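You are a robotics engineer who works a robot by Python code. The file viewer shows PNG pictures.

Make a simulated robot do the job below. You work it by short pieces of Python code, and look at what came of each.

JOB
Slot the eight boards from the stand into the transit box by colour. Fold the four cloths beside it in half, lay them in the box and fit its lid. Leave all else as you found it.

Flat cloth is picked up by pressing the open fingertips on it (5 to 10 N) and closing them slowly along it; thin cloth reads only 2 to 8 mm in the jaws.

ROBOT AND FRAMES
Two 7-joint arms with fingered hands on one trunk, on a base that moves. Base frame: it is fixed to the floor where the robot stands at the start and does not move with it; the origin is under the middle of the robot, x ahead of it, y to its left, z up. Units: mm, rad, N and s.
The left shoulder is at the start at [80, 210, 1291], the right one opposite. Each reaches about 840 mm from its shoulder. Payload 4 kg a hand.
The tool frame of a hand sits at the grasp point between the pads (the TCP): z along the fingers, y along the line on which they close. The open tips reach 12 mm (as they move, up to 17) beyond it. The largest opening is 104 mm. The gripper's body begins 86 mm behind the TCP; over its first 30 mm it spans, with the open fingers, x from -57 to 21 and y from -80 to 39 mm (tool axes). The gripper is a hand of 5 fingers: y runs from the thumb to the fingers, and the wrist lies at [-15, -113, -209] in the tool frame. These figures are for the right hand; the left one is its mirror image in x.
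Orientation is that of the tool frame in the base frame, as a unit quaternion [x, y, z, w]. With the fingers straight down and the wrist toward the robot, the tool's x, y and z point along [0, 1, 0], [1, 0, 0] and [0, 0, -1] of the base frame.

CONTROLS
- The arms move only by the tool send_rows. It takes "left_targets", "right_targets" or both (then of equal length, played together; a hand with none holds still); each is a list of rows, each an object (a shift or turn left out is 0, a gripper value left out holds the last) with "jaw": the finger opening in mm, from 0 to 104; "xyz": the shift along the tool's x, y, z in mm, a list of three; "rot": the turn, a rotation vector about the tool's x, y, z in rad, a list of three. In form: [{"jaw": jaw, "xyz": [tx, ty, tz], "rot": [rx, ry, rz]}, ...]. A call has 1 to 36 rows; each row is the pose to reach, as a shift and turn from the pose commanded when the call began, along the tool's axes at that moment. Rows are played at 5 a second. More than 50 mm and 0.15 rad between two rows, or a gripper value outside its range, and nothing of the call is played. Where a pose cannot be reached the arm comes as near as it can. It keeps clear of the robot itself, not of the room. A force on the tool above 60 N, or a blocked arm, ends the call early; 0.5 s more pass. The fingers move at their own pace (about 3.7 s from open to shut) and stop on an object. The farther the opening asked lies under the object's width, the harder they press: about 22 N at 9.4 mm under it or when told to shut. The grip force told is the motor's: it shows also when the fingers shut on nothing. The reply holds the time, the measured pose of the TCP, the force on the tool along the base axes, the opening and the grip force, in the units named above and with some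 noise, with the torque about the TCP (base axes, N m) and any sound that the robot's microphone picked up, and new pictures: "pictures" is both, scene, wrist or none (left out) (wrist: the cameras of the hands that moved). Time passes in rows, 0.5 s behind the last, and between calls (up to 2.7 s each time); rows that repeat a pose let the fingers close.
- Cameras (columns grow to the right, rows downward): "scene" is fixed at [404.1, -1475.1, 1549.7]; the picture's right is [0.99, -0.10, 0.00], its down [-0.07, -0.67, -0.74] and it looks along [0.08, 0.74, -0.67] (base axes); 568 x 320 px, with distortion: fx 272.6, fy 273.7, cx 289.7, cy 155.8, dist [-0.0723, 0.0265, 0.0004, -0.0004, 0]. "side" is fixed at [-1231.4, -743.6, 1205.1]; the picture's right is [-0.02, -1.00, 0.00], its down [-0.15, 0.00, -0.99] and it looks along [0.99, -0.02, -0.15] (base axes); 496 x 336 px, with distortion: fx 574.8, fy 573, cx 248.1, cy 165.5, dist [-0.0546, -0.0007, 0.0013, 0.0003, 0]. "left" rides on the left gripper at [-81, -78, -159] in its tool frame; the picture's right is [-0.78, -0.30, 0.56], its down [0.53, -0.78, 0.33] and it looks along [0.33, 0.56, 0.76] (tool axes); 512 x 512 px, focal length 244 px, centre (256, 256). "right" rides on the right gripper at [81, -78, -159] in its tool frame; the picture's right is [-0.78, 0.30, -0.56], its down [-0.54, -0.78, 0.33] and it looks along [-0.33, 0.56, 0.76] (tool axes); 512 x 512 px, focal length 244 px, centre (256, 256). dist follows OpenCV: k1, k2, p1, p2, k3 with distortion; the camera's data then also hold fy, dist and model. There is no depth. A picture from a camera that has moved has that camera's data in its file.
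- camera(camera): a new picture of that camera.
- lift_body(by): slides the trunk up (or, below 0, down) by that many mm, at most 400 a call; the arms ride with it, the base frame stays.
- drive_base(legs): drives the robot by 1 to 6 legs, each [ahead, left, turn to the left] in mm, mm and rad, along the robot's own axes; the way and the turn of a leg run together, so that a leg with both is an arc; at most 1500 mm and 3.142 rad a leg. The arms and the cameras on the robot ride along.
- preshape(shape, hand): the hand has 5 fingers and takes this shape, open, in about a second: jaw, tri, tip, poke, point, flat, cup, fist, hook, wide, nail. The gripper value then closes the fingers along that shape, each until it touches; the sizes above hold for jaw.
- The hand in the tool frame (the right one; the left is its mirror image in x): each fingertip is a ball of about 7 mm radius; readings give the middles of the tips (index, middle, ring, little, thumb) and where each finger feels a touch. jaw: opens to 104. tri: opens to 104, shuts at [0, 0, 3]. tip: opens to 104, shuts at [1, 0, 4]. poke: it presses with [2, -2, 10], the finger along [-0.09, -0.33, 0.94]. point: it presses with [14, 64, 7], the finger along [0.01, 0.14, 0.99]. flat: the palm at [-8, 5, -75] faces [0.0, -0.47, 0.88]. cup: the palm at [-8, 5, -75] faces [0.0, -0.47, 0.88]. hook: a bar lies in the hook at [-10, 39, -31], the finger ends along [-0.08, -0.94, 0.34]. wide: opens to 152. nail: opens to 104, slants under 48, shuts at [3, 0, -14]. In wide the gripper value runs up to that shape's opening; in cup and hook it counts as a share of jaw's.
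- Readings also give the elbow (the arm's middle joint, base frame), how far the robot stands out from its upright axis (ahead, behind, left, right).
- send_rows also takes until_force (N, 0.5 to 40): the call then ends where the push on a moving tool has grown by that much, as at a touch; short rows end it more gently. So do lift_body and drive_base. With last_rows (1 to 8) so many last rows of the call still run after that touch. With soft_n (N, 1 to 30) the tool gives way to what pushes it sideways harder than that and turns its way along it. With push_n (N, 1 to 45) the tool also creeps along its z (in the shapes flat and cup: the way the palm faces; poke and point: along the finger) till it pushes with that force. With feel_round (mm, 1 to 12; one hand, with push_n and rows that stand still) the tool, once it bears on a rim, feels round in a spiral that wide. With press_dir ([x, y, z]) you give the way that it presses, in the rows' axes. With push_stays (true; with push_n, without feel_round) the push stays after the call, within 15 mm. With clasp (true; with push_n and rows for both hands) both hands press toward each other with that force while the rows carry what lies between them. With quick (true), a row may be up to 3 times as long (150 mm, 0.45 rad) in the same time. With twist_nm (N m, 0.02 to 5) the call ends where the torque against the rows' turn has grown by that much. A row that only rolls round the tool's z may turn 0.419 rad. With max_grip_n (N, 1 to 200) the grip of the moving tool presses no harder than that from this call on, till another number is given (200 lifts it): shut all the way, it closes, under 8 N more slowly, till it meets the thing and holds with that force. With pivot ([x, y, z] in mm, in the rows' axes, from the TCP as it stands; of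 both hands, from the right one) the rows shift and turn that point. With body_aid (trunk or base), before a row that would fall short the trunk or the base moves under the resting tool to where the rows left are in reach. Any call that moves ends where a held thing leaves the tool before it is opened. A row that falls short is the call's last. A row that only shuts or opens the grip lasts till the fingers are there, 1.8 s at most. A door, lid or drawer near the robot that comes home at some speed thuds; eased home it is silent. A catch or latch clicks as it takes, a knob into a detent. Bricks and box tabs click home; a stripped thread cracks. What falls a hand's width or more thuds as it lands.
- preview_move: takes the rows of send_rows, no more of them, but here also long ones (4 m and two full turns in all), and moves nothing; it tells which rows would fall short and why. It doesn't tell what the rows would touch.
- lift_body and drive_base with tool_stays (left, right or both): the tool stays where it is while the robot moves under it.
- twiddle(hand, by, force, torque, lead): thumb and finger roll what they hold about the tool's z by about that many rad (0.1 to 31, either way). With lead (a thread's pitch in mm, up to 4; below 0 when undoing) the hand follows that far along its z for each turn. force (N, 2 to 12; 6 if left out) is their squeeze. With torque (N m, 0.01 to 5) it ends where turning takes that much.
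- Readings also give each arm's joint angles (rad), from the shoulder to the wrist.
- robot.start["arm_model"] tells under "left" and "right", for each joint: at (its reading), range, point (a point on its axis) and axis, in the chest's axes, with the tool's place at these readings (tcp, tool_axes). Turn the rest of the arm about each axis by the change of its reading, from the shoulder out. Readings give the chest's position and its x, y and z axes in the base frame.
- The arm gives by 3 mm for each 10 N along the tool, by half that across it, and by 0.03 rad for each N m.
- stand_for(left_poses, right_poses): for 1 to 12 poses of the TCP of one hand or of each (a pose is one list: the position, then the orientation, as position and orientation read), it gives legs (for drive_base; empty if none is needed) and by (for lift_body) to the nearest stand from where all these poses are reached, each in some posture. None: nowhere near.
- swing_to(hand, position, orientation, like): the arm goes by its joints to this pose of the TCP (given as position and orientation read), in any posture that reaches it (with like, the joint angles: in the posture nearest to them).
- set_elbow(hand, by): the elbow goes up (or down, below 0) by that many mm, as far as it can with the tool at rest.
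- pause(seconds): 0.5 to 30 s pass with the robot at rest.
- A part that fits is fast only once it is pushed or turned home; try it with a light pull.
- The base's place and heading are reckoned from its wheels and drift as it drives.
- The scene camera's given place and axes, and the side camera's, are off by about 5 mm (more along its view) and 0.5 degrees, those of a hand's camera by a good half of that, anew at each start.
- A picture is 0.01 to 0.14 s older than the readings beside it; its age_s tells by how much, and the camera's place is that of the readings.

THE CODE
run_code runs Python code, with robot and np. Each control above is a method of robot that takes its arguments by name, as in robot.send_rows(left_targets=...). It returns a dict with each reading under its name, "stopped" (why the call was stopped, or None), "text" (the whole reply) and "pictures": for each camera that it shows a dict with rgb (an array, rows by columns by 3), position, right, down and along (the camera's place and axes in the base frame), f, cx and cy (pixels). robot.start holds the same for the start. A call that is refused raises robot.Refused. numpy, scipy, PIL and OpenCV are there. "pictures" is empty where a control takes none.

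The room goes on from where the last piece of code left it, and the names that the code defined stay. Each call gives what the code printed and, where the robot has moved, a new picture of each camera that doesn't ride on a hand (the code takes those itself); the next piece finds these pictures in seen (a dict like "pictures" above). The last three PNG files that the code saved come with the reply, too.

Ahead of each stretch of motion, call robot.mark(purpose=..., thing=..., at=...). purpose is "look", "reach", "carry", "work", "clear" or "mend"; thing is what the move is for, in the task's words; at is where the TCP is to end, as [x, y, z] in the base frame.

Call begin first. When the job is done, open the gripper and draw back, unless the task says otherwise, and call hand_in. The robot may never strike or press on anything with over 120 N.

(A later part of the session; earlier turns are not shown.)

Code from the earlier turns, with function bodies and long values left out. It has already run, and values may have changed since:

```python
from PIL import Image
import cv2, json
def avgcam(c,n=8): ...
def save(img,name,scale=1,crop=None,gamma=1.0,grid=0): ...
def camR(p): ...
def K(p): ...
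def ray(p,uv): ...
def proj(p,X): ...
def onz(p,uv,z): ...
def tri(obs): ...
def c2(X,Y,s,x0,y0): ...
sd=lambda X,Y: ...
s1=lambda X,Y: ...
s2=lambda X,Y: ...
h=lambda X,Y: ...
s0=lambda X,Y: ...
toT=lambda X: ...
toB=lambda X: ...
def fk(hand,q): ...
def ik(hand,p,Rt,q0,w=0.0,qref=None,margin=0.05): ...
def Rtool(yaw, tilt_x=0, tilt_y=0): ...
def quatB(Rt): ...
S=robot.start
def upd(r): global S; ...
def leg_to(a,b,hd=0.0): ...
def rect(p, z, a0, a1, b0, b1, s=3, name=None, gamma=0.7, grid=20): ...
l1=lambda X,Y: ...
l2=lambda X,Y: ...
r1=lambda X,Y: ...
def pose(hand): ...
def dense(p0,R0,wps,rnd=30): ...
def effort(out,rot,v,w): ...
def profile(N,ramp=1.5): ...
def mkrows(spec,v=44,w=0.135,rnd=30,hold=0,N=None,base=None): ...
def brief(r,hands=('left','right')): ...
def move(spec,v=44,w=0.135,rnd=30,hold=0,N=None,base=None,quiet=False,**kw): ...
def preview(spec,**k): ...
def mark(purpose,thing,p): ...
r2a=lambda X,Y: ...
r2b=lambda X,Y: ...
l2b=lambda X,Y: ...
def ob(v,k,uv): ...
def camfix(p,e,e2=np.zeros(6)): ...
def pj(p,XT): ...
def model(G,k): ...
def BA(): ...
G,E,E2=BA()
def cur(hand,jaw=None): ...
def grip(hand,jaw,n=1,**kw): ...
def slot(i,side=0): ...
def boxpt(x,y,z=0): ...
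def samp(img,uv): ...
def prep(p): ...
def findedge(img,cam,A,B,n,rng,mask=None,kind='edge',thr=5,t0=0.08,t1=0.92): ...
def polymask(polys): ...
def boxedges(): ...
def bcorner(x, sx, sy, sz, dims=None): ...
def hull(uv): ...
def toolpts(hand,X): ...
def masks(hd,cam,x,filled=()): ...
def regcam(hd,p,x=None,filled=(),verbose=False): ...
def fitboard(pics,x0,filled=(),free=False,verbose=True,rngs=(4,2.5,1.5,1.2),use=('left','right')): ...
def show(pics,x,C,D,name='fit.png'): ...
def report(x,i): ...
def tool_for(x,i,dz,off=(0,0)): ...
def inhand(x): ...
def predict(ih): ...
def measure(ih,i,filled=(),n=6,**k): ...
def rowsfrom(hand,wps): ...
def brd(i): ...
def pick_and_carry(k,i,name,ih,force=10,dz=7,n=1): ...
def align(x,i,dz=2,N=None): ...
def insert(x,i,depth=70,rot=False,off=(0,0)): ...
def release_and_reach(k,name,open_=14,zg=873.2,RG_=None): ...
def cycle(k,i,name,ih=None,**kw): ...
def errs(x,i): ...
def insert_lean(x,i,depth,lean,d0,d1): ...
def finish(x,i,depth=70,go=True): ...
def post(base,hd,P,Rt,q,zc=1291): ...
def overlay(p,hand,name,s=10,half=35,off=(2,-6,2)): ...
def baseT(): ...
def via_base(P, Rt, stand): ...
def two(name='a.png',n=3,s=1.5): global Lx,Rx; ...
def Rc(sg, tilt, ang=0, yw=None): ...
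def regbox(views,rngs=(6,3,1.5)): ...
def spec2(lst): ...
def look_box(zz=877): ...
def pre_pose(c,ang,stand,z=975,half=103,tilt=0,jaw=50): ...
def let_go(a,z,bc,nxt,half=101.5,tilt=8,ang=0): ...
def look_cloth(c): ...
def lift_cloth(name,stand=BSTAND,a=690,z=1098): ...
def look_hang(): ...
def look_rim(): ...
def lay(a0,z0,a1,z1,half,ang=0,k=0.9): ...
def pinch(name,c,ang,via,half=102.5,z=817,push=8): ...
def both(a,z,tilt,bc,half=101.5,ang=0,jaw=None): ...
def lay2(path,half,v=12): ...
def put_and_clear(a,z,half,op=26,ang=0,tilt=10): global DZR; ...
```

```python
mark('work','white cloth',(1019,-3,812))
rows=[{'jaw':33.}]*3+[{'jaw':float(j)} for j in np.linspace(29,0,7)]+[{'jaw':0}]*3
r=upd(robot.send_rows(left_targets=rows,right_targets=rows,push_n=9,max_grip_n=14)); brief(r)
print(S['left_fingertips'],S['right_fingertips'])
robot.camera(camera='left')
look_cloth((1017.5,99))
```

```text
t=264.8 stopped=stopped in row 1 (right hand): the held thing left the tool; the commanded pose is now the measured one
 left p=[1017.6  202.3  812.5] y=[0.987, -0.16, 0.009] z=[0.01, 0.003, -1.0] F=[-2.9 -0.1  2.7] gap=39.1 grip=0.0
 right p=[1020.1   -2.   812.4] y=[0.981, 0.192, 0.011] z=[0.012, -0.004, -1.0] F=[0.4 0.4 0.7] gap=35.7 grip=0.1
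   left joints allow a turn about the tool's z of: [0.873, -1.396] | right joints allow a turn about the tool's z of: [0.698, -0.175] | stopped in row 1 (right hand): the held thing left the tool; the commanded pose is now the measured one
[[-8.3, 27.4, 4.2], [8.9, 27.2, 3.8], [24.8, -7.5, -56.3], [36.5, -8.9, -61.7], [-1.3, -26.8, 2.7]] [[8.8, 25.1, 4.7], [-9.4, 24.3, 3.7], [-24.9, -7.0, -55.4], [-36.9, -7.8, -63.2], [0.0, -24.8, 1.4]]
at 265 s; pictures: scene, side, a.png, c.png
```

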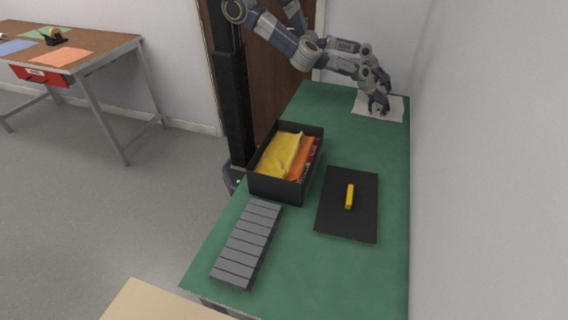

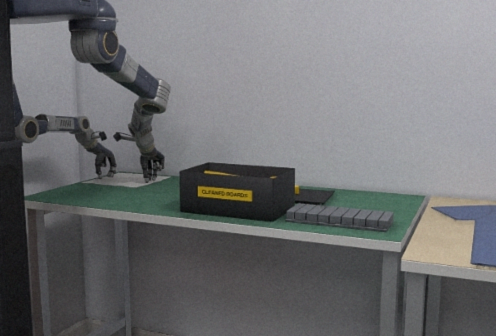

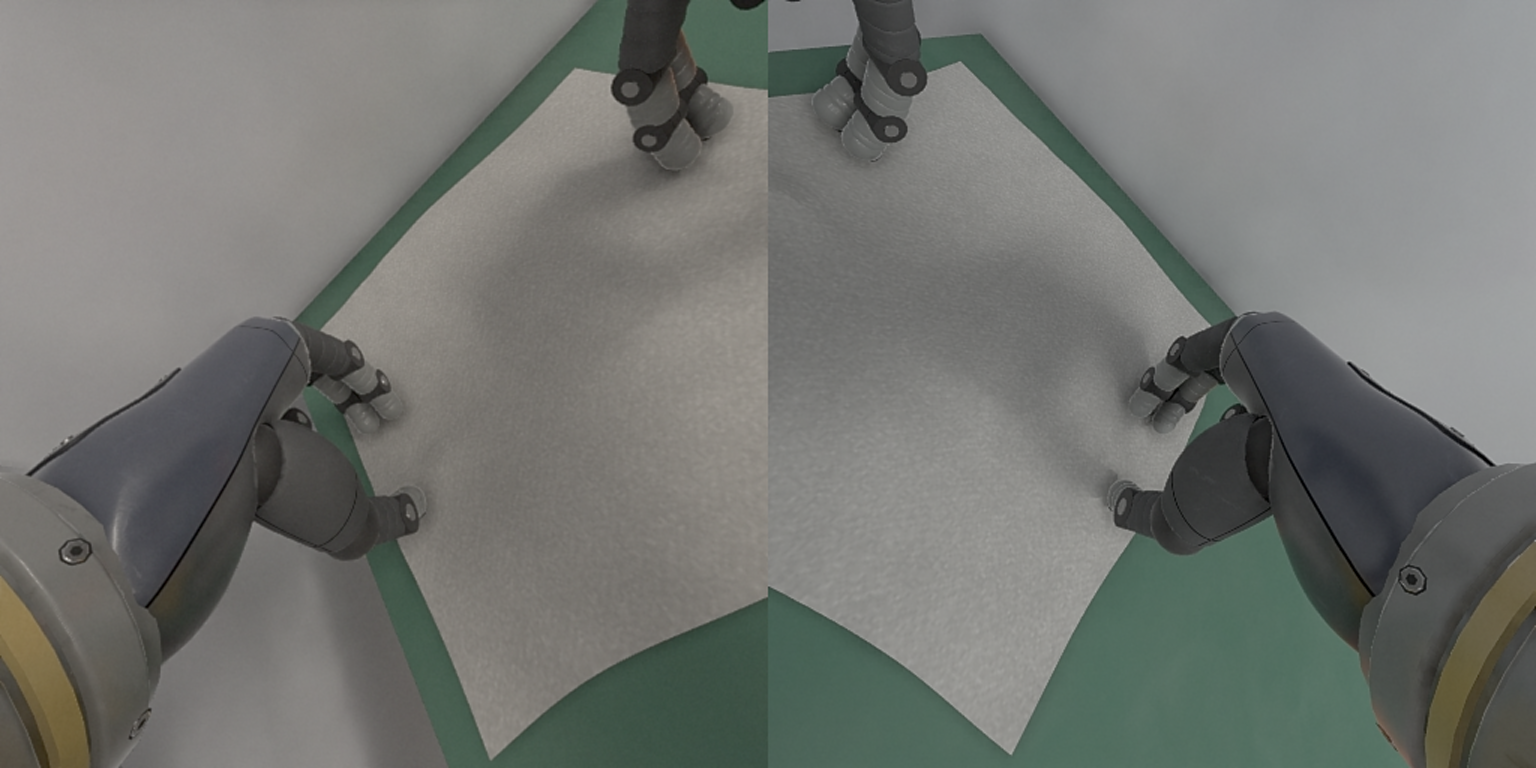

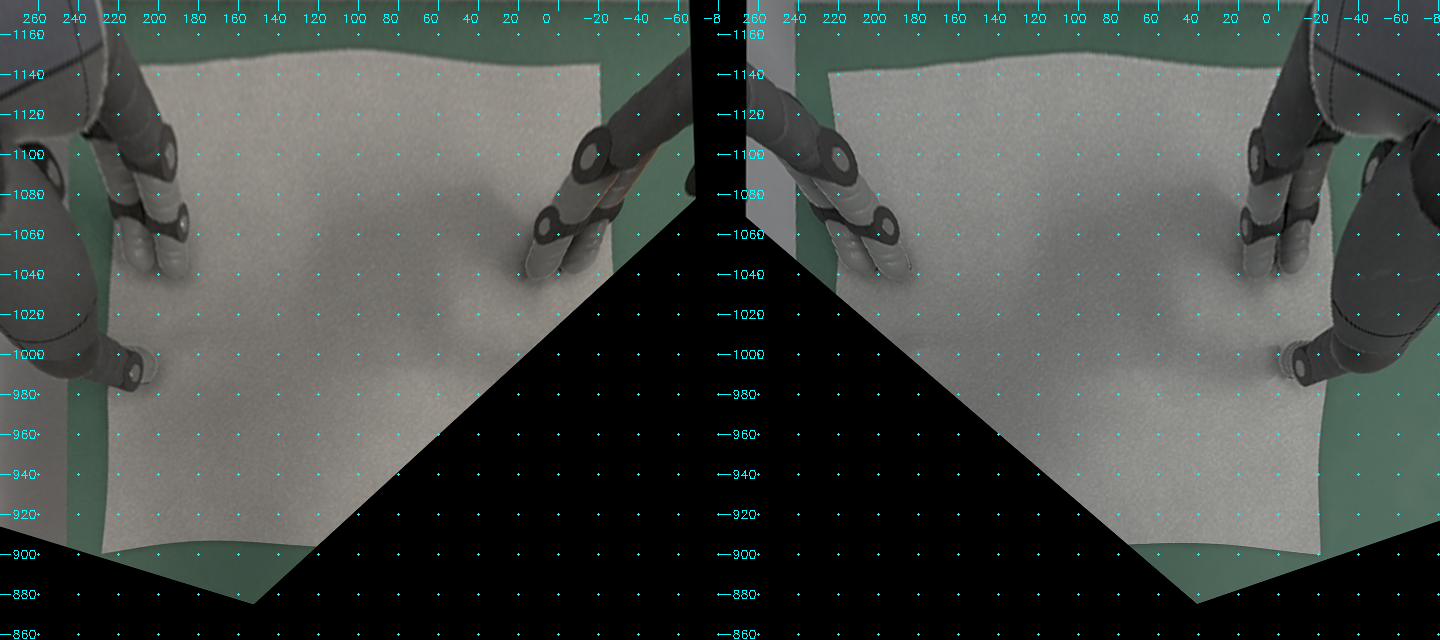

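```python
rows=[{}]*2+[{'jaw':float(j)} for j in np.linspace(26,0,6)]+[{'jaw':0}]*4
r=upd(robot.send_rows(left_targets=rows,right_targets=rows,push_n=8,max_grip_n=14)); brief(r)
print(S['left_fingertips'],S['right_fingertips'])
robot.camera(camera='left')
look_cloth((1017.5,99))
```

```text
t=273.5 stopped=stopped in row 4 (right hand): the held thing left the tool; the commanded pose is now the measured one
 left p=[1021.6  200.8  812.7] y=[0.987, -0.16, 0.011] z=[0.011, 0.001, -1.0] F=[0.8 0.6 1.7] gap=42.5 grip=0.0
 right p=[1019.6   -1.5  812.5] y=[0.981, 0.192, 0.003] z=[0.004, -0.002, -1.0] F=[-1.  -2.1  4.7] gap=21.2 grip=0.0
   left joints allow a turn about the tool's z of: [0.873, -1.396] | right joints allow a turn about the tool's z of: [0.698, -0.175] | stopped in row 4 (right hand): the held thing left the tool; the commanded pose is now the measured one
[[-8.5, 26.8, 4.5], [8.9, 27.2, 3.8], [24.8, -7.5, -56.3], [36.5, -8.9, -61.7], [1.2, -30.8, 2.8]] [[8.5, 18.0, 3.7], [-7.9, 17.0, 4.9], [-24.3, -7.2, -55.1], [-37.4, -8.1, -62.1], [-0.1, -19.5, 2.9]]
at 274 s; pictures: scene, side, a.png, c.png
```

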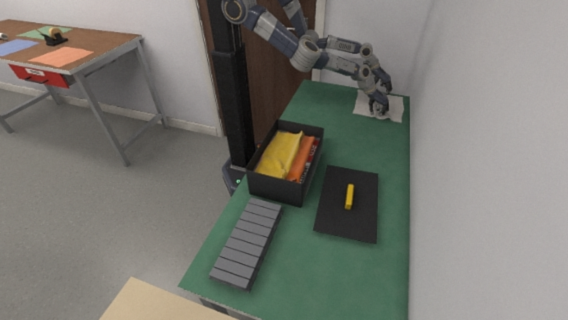

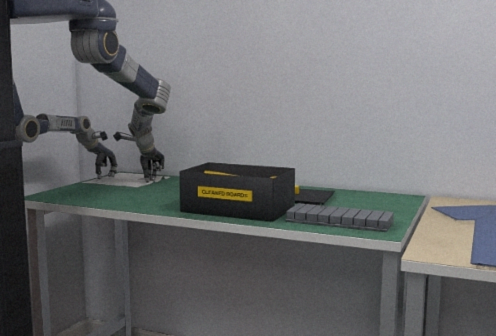

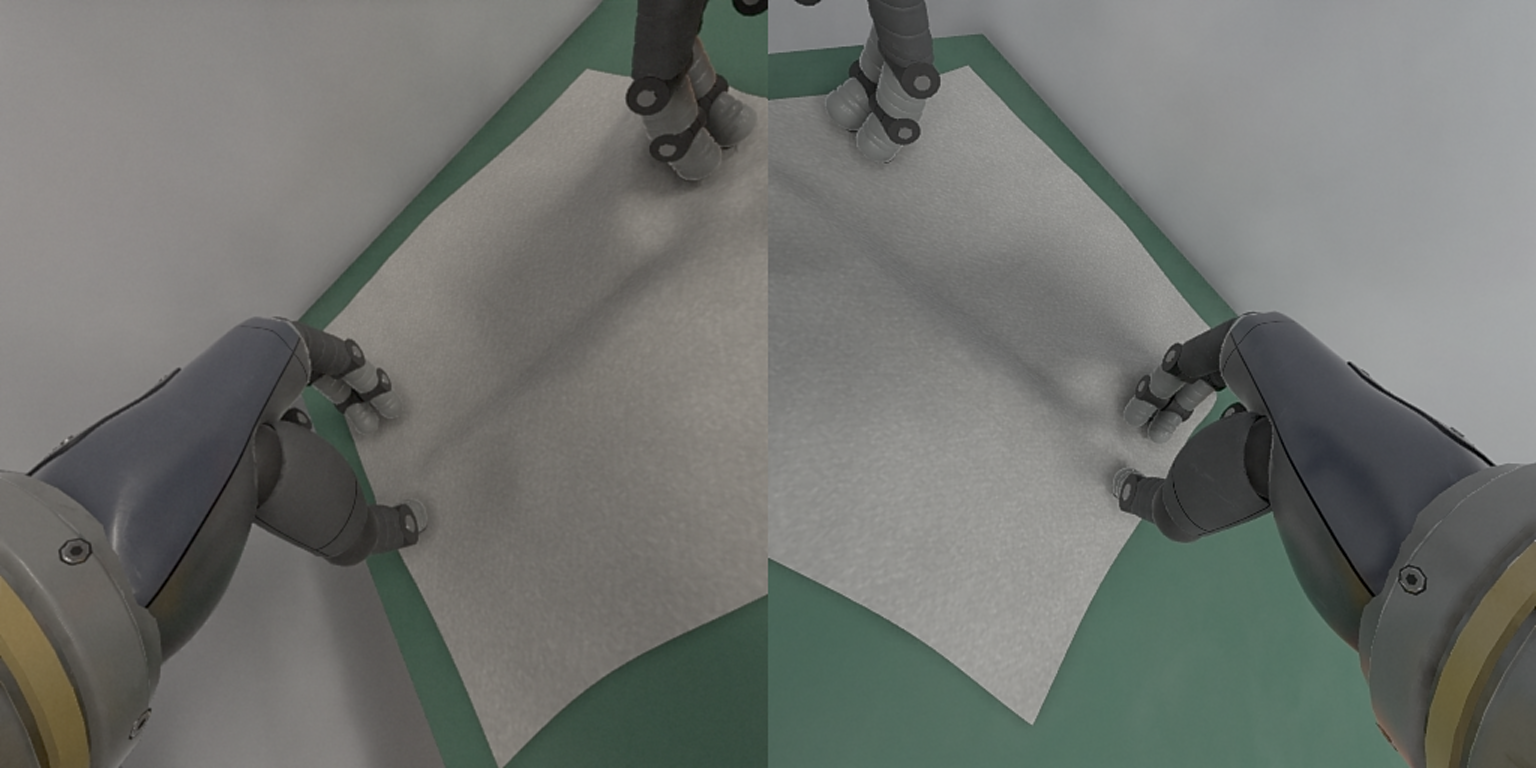

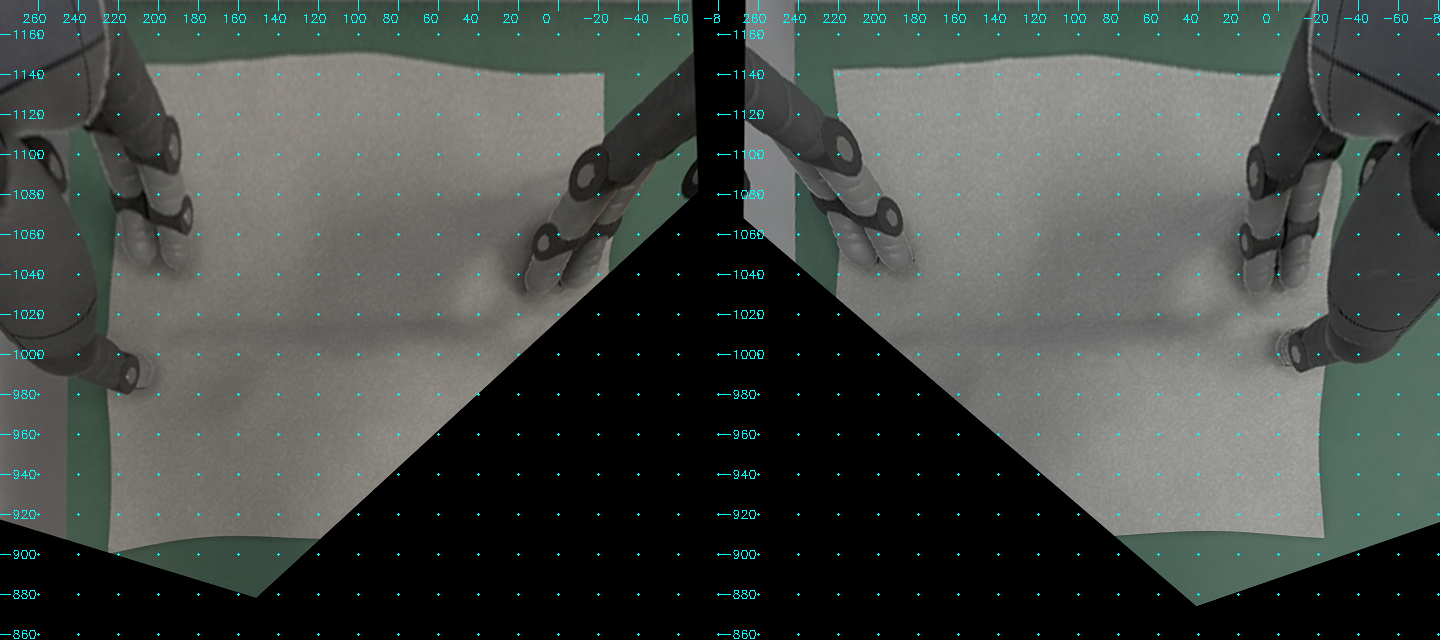

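```python
rows=[{'jaw':0}]*6
r=upd(robot.send_rows(left_targets=rows,right_targets=rows,push_n=6,max_grip_n=200)); brief(r)
print(S['left_fingertips'],S['right_fingertips'])
robot.camera(camera='left')
look_cloth((1017.5,99))
```

```text
t=275.9 stopped=stopped in row 1 (right hand): the held thing left the tool; the commanded pose is now the measured one
 left p=[1020.8  201.2  812.3] y=[0.987, -0.16, 0.009] z=[0.01, 0.003, -1.0] F=[-0.6 -0.1  2.7] gap=38.1 grip=0.0
 right p=[1018.6   -0.2  811.3] y=[0.98, 0.197, 0.008] z=[0.008, 0.003, -1.0] F=[-0.3 -1.8  3.7] gap=0.0 grip=22.0
   left joints allow a turn about the tool's z of: [0.873, -1.396] | right joints allow a turn about the tool's z of: [0.698, -0.175] | stopped in row 1 (right hand): the held thing left the tool; the commanded pose is now the measured one
[[-9.3, 27.0, 4.6], [8.6, 25.5, 3.7], [24.8, -7.5, -56.3], [36.5, -8.9, -61.7], [-1.2, -23.3, 3.1]] [[9.5, -1.0, 3.7], [-9.7, -2.4, 1.3], [-25.2, -7.2, -64.1], [-36.6, -6.7, -68.7], [0.0, -2.9, -0.3]]
at 276 s; pictures: scene, side, a.png, c.png
```

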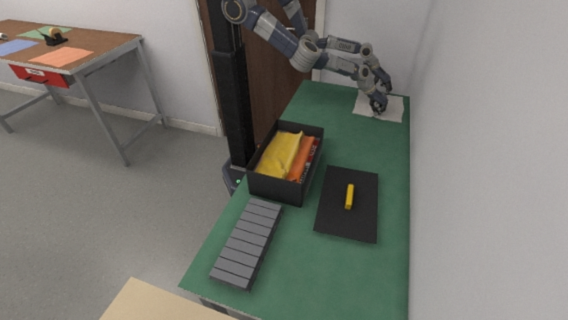

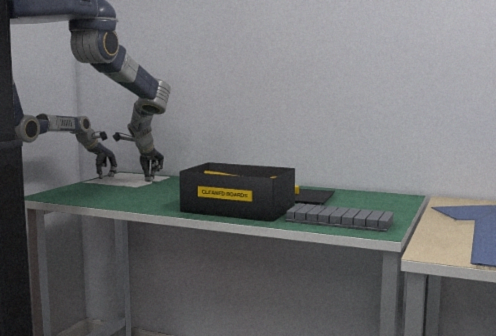

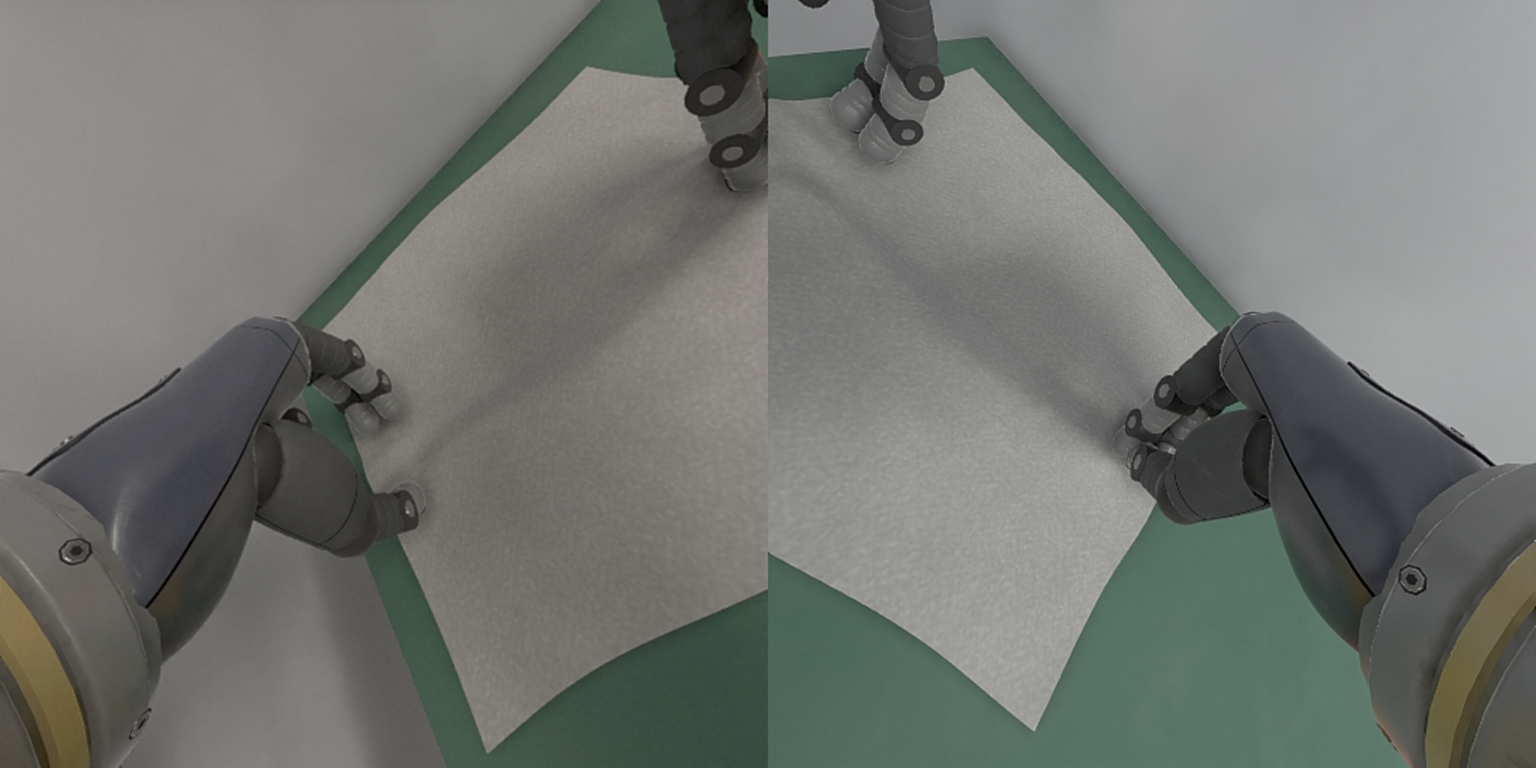

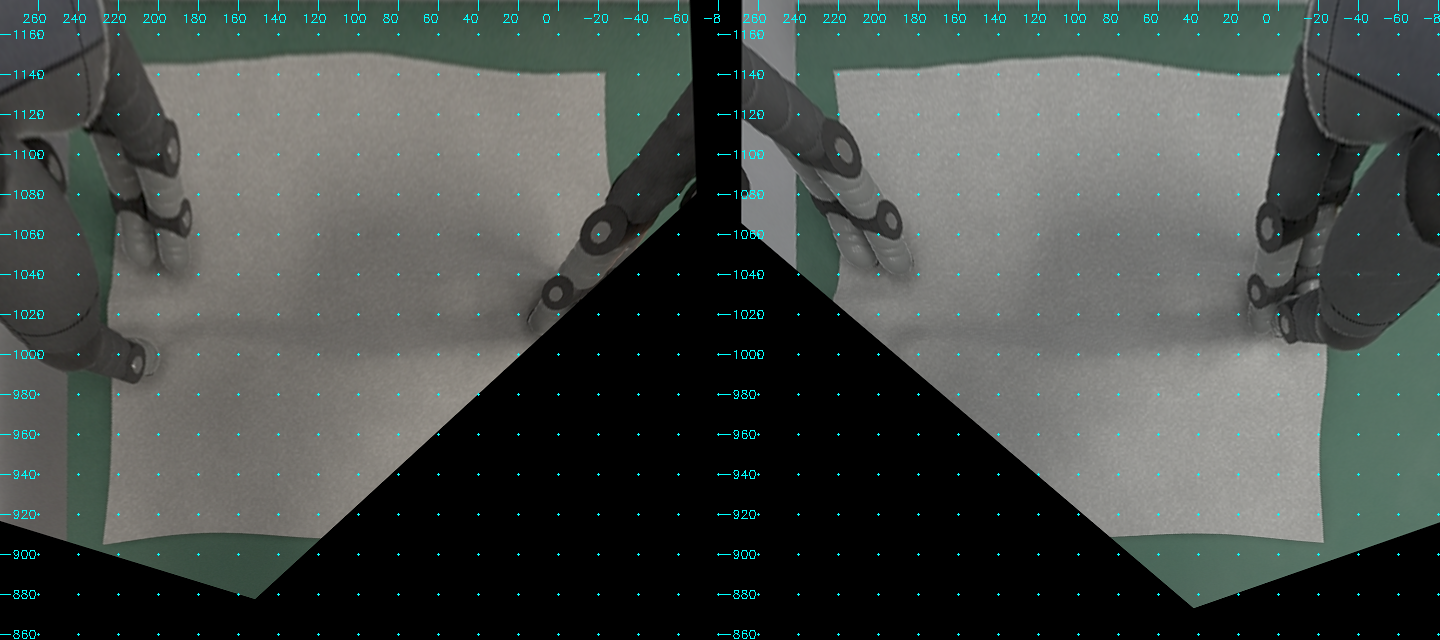

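```python
Lx=avgcam('left',10); Rx=avgcam('right',10)
ims=[]
for cam,h in((Lx,'left'),(Rx,'right')):
    im=rect(camfix(cam,E[h]),804,885,1160,-45,245,2.8,None,1.0,0) if False else None
def enh(cam):
    g=cv2.GaussianBlur(cam['rgb'].astype(np.float32).mean(2),(0,0),1.5)
    lo,hi=np.percentile(g[100:450,150:400],[3,99.5])
    c=dict(cam); c['rgb']=np.repeat((np.clip((g-lo)/(hi-lo),0,1)*255)[...,None],3,2).astype(np.uint8); return c
Image.fromarray(np.hstack([rect(camfix(enh(Lx),E['left']),804,885,1160,-45,245,2.8,None,1.0,20),rect(camfix(enh(Rx),E['right']),804,885,1160,-45,245,2.8,None,1.0,20)])).save('b.png')
Sd=avgcam('side',10); save(Sd['rgb'],'a.png',12,(70,140,190,200),0.8)
Sc=avgcam('scene',10); save(Sc['rgb'],'c.png',14,(340,75,420,135),0.9)
```

```text
at 276 s; pictures: b.png, a.png, c.png
```

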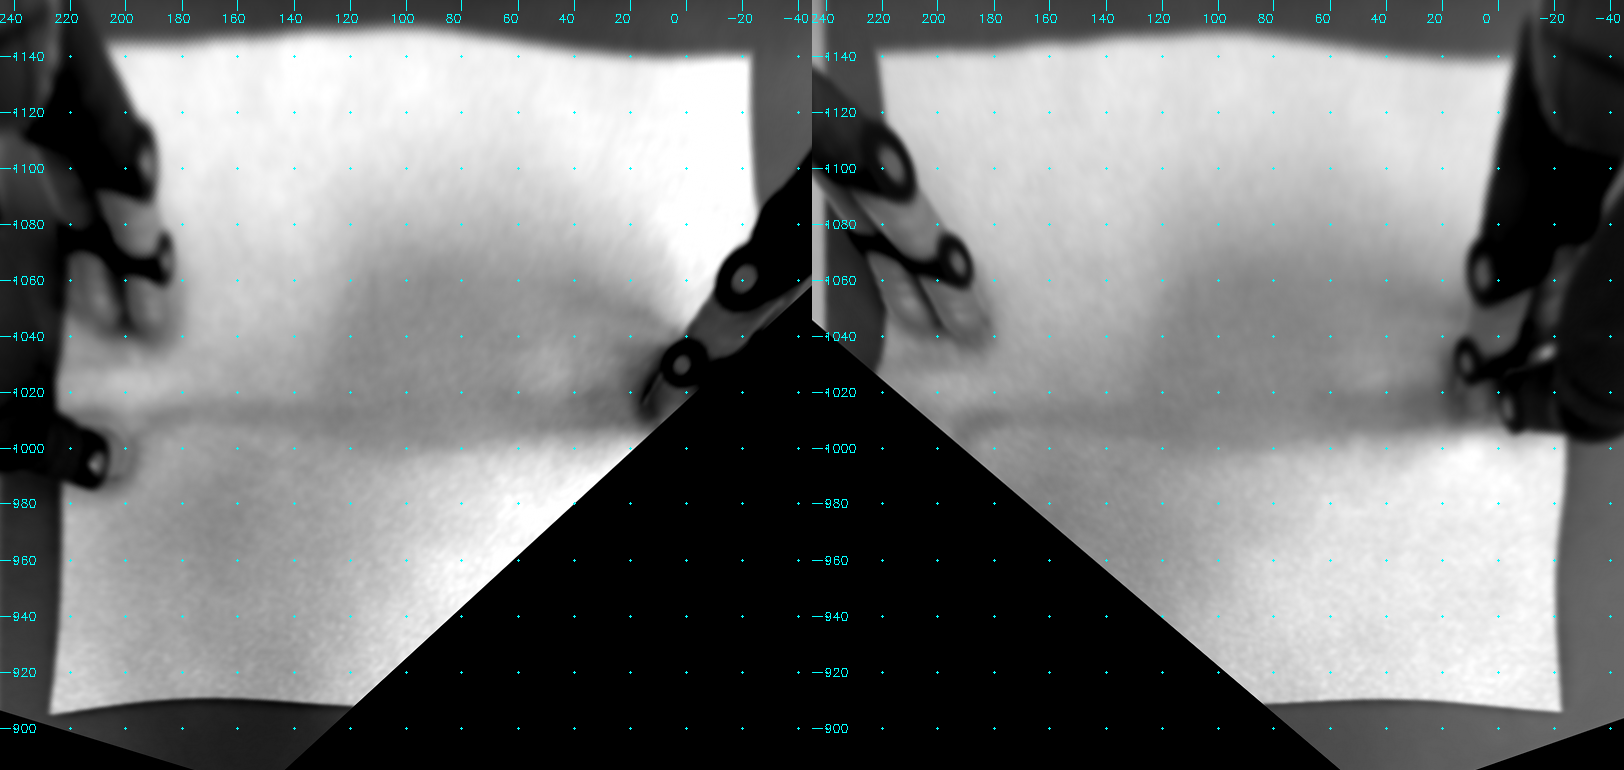

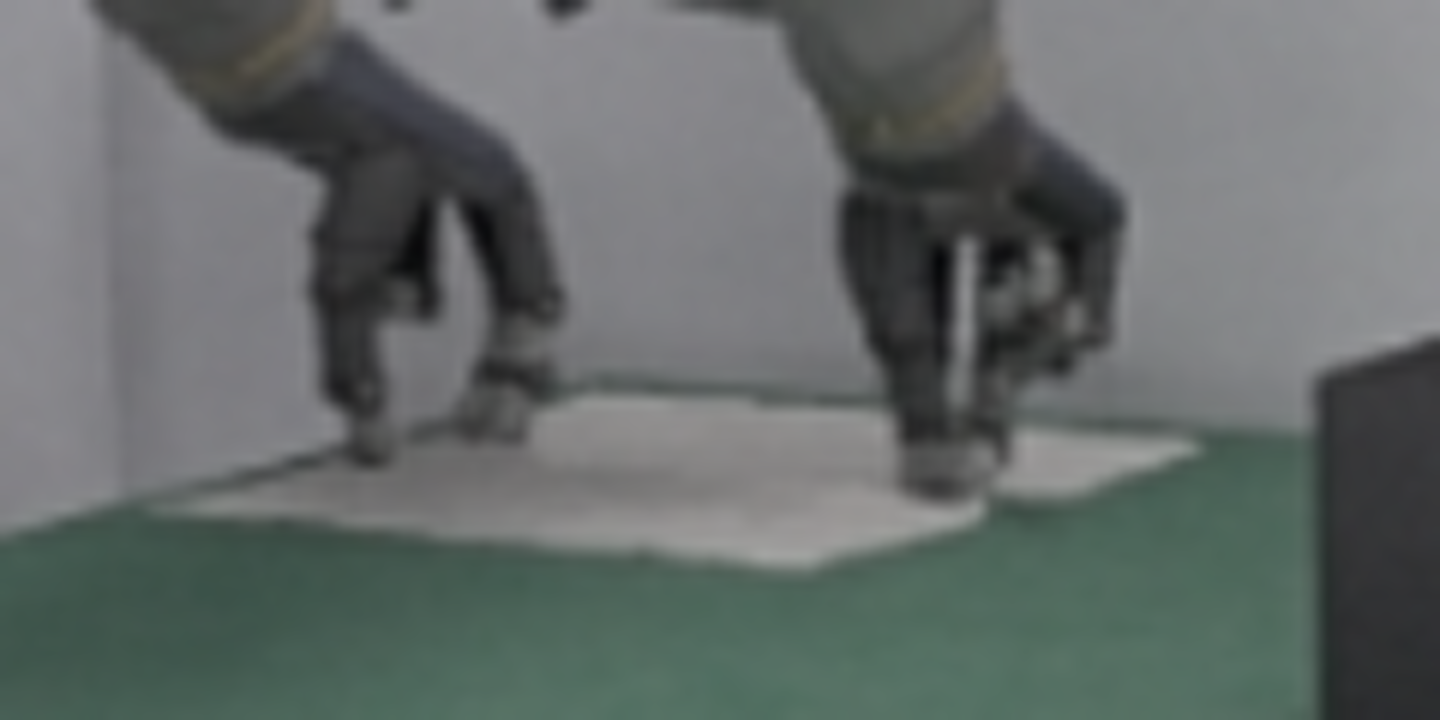

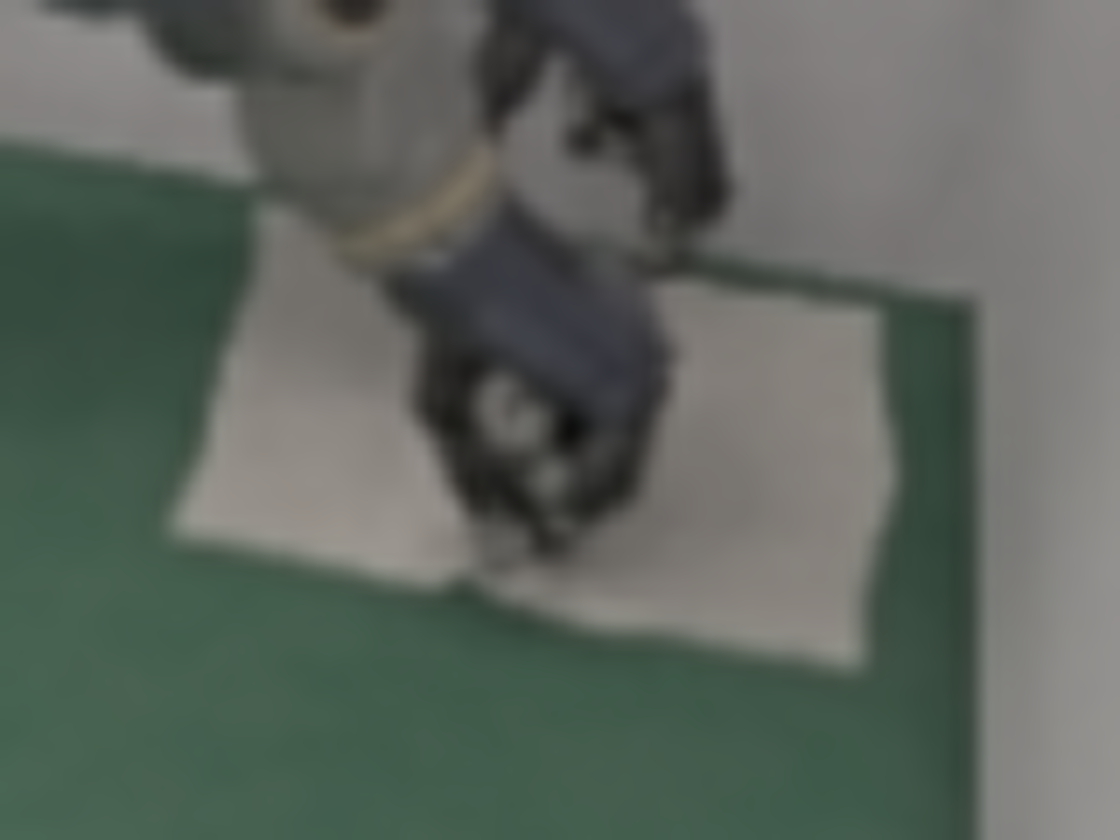

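```python
mark('mend','white cloth',(1020,201,812))
rows=[{'jaw':float(j)} for j in (28,20,12,4,0,0,0)]
r=upd(robot.send_rows(left_targets=rows,push_n=6,max_grip_n=200)); brief(r)
print(S['left_fingertips'],S['right_fingertips'])
robot.camera(camera='left')
look_cloth((1017.5,99))
```

```text
t=301.6 stopped=None
 left p=[1022.1  200.8  812.4] y=[0.987, -0.16, 0.01] z=[0.011, 0.004, -1.0] F=[ 3.2 -0.2  5.6] gap=40.6 grip=0.0
 right p=[1017.5    0.8  811.4] y=[0.98, 0.197, 0.008] z=[0.008, 0.003, -1.0] F=[-0.6 -1.9  3.1] gap=0.0 grip=22.3
   left joints allow a turn about the tool's z of: [0.873, -1.396]
[[-9.3, 27.0, 4.6], [9.6, 26.9, 4.6], [24.8, -7.5, -56.3], [36.5, -8.9, -61.7], [-0.1, -28.3, 3.8]] [[9.5, -1.0, 3.7], [-9.0, -3.3, 1.7], [-24.7, -4.9, -64.4], [-36.3, -6.4, -71.3], [0.0, -2.9, -0.3]]
at 302 s; pictures: scene, side, a.png, c.png
```

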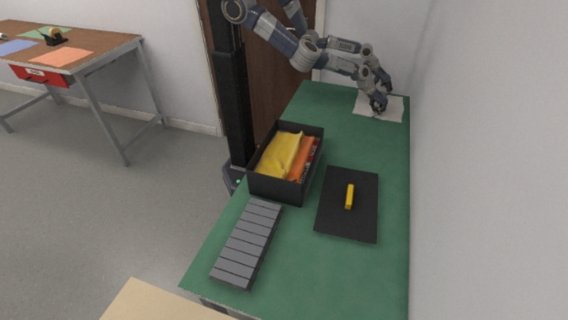

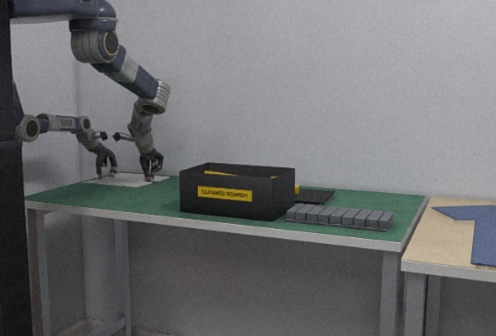

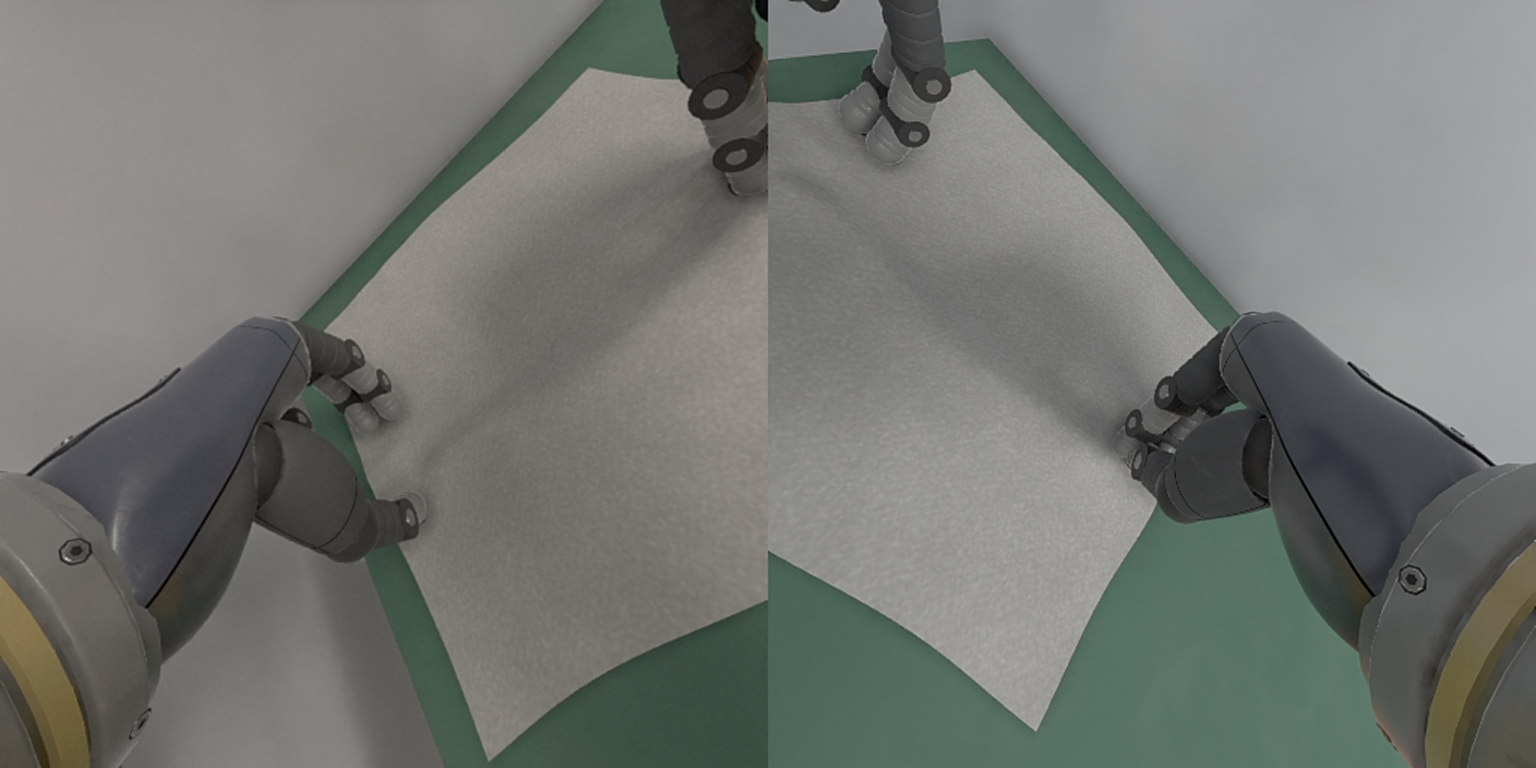

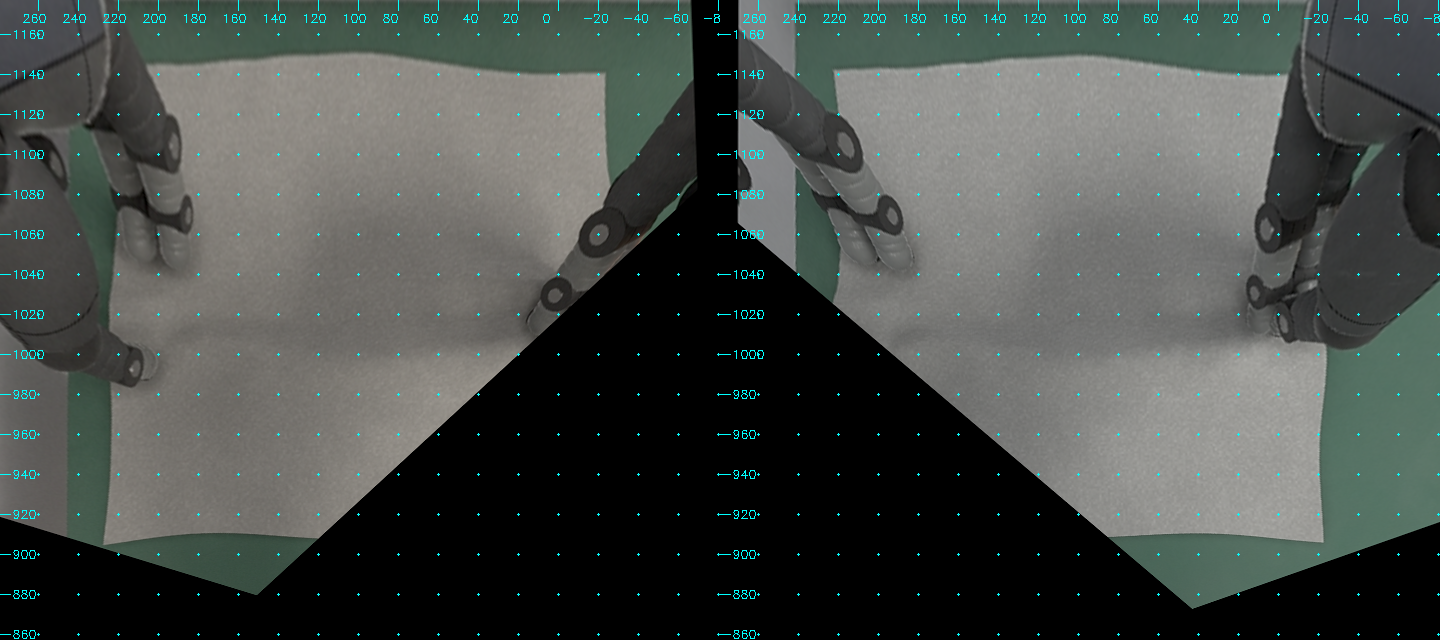

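```python
mark('mend','white cloth',(1013,-3,812))
pl,Rl=pose('left');pr,Rr_=pose('right')
w=both(1012.5,816.5,1,99,102,0.5,52)
up=np.array([0,0,1.])
Lw=[(pl+up*6,Rl,None),(pl+up*14,Rl,52)]+[(w[0][0]+up*12,w[0][1],52)]*1
Rw=[(pr+up*6,Rr_,None),(pr+up*14,Rr_,52)]+[(w[1][0]+up*12,w[1][1],52)]*1
```

```text
at 302 s; pictures: none, as the robot has not moved
```

```python
Lw=[(pl+up*7,Rl,None),(pl+up*14,Rl,None),(pl+up*14,Rl,52),(pl+up*14,Rl,52),(w[0][0]+up*8,w[0][1],52),(w[0][0],w[0][1],52)]
Rw=[(pr+up*7,Rr_,None),(pr+up*14,Rr_,None),(pr+up*14,Rr_,52),(pr+up*14,Rr_,52),(w[1][0]+up*8,w[1][1],52),(w[1][0],w[1][1],52)]
r=upd(robot.send_rows(left_targets=rowsfrom('left',Lw),right_targets=rowsfrom('right',Rw))); brief(r)
print(S['left_fingertips'],S['right_fingertips'])
look_cloth((1017.5,99))
```

```text
t=304.3 stopped=None
 left p=[1009.7  202.4  813. ] y=[0.986, -0.166, 0.018] z=[0.018, 0.001, -1.0] F=[-0.3 -2.   1.9] gap=51.5 grip=0.0
 right p=[1012.9   -1.8  815.3] y=[0.984, 0.18, 0.014] z=[0.014, 0.004, -1.0] F=[-0.3  0.2 -0.2] gap=51.7 grip=0.0
   left joints allow a turn about the tool's z of: [0.873, -1.396] | right joints allow a turn about the tool's z of: [0.873, -0.175]
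[[-9.0, 32.1, 4.1], [9.1, 33.3, 4.3], [24.8, -7.5, -56.3], [36.5, -8.9, -61.7], [-0.6, -33.7, 3.1]] [[7.5, 32.7, 4.0], [-9.1, 33.8, 3.8], [-25.4, -7.3, -55.2], [-36.2, -8.0, -61.6], [-0.1, -33.0, 3.6]]
at 304 s; pictures: scene, side, a.png, c.png
```

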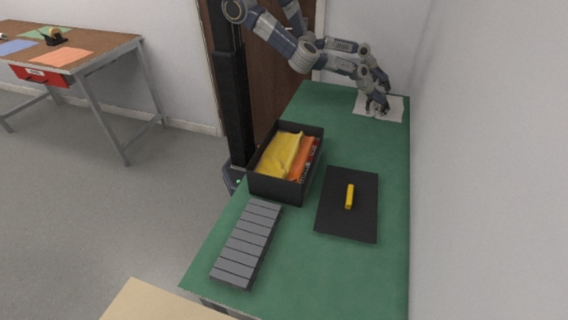

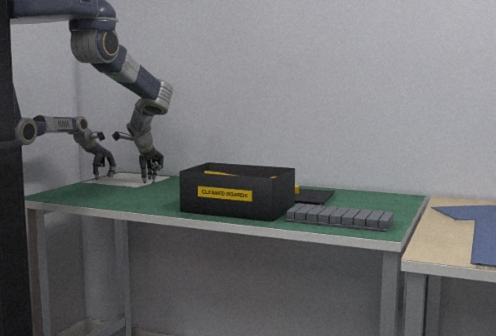

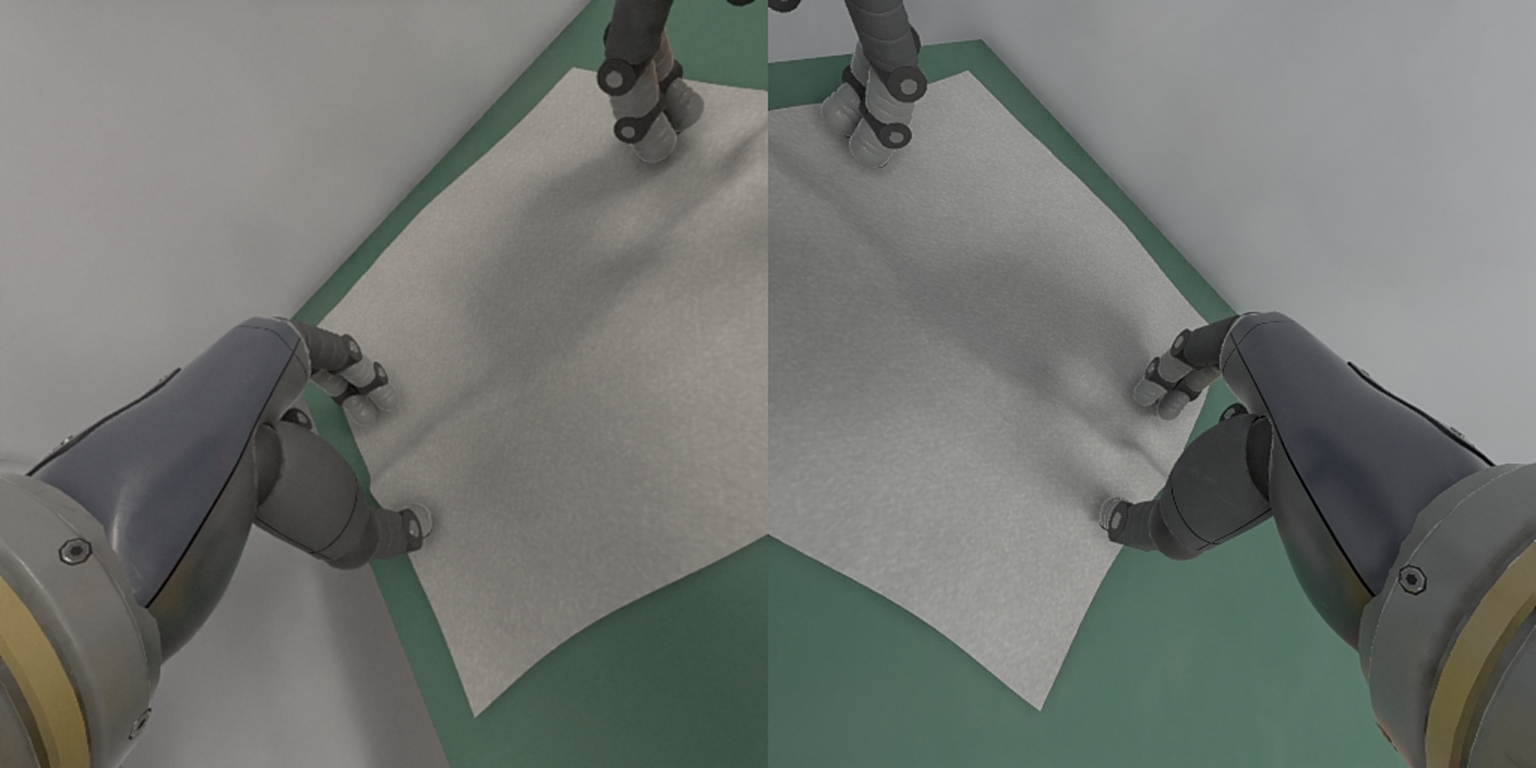

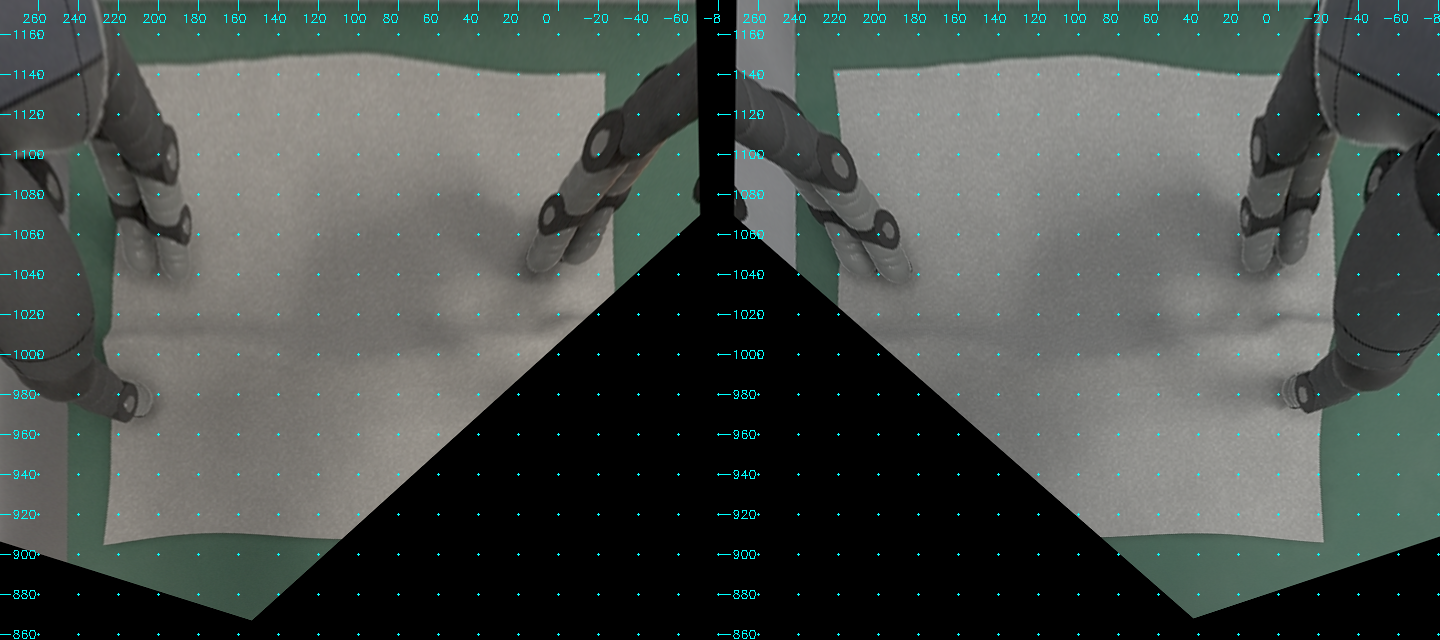

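```python
mark('work','white cloth',(1013,-2,812))
rows=[{}]*7+[{'jaw':float(j)} for j in np.linspace(45,0,10)]+[{'jaw':0}]*2
r=upd(robot.send_rows(left_targets=rows,right_targets=rows,push_n=8,max_grip_n=16)); brief(r)
print(S['left_fingertips'],S['right_fingertips'])
robot.camera(camera='left')
look_cloth((1017.5,99))
```

```text
t=308.0 stopped=stopped in row 9 (left hand): the held thing left the tool; the commanded pose is now the measured one
 left p=[1011.7  202.6  813. ] y=[0.986, -0.166, 0.013] z=[0.013, 0.0, -1.0] F=[1.4 0.4 2.3] gap=38.2 grip=0.0
 right p=[1018.5   -0.9  813.2] y=[0.984, 0.177, 0.022] z=[0.02, 0.012, -1.0] F=[ 1.4 -0.   1.5] gap=47.9 grip=0.1
   left joints allow a turn about the tool's z of: [0.873, -1.396] | right joints allow a turn about the tool's z of: [0.698, -0.175] | stopped in row 9 (left hand): the held thing left the tool; the commanded pose is now the measured one
[[-8.8, 28.0, 4.0], [8.5, 26.8, 3.7], [24.8, -7.5, -56.3], [36.1, -8.1, -61.5], [-0.1, -26.8, 4.0]] [[8.6, 30.7, 4.2], [-8.8, 28.5, 3.9], [-25.4, -7.3, -55.2], [-36.2, -8.0, -61.6], [0.1, -36.2, 3.1]]
at 309 s; pictures: scene, side, a.png, c.png
```

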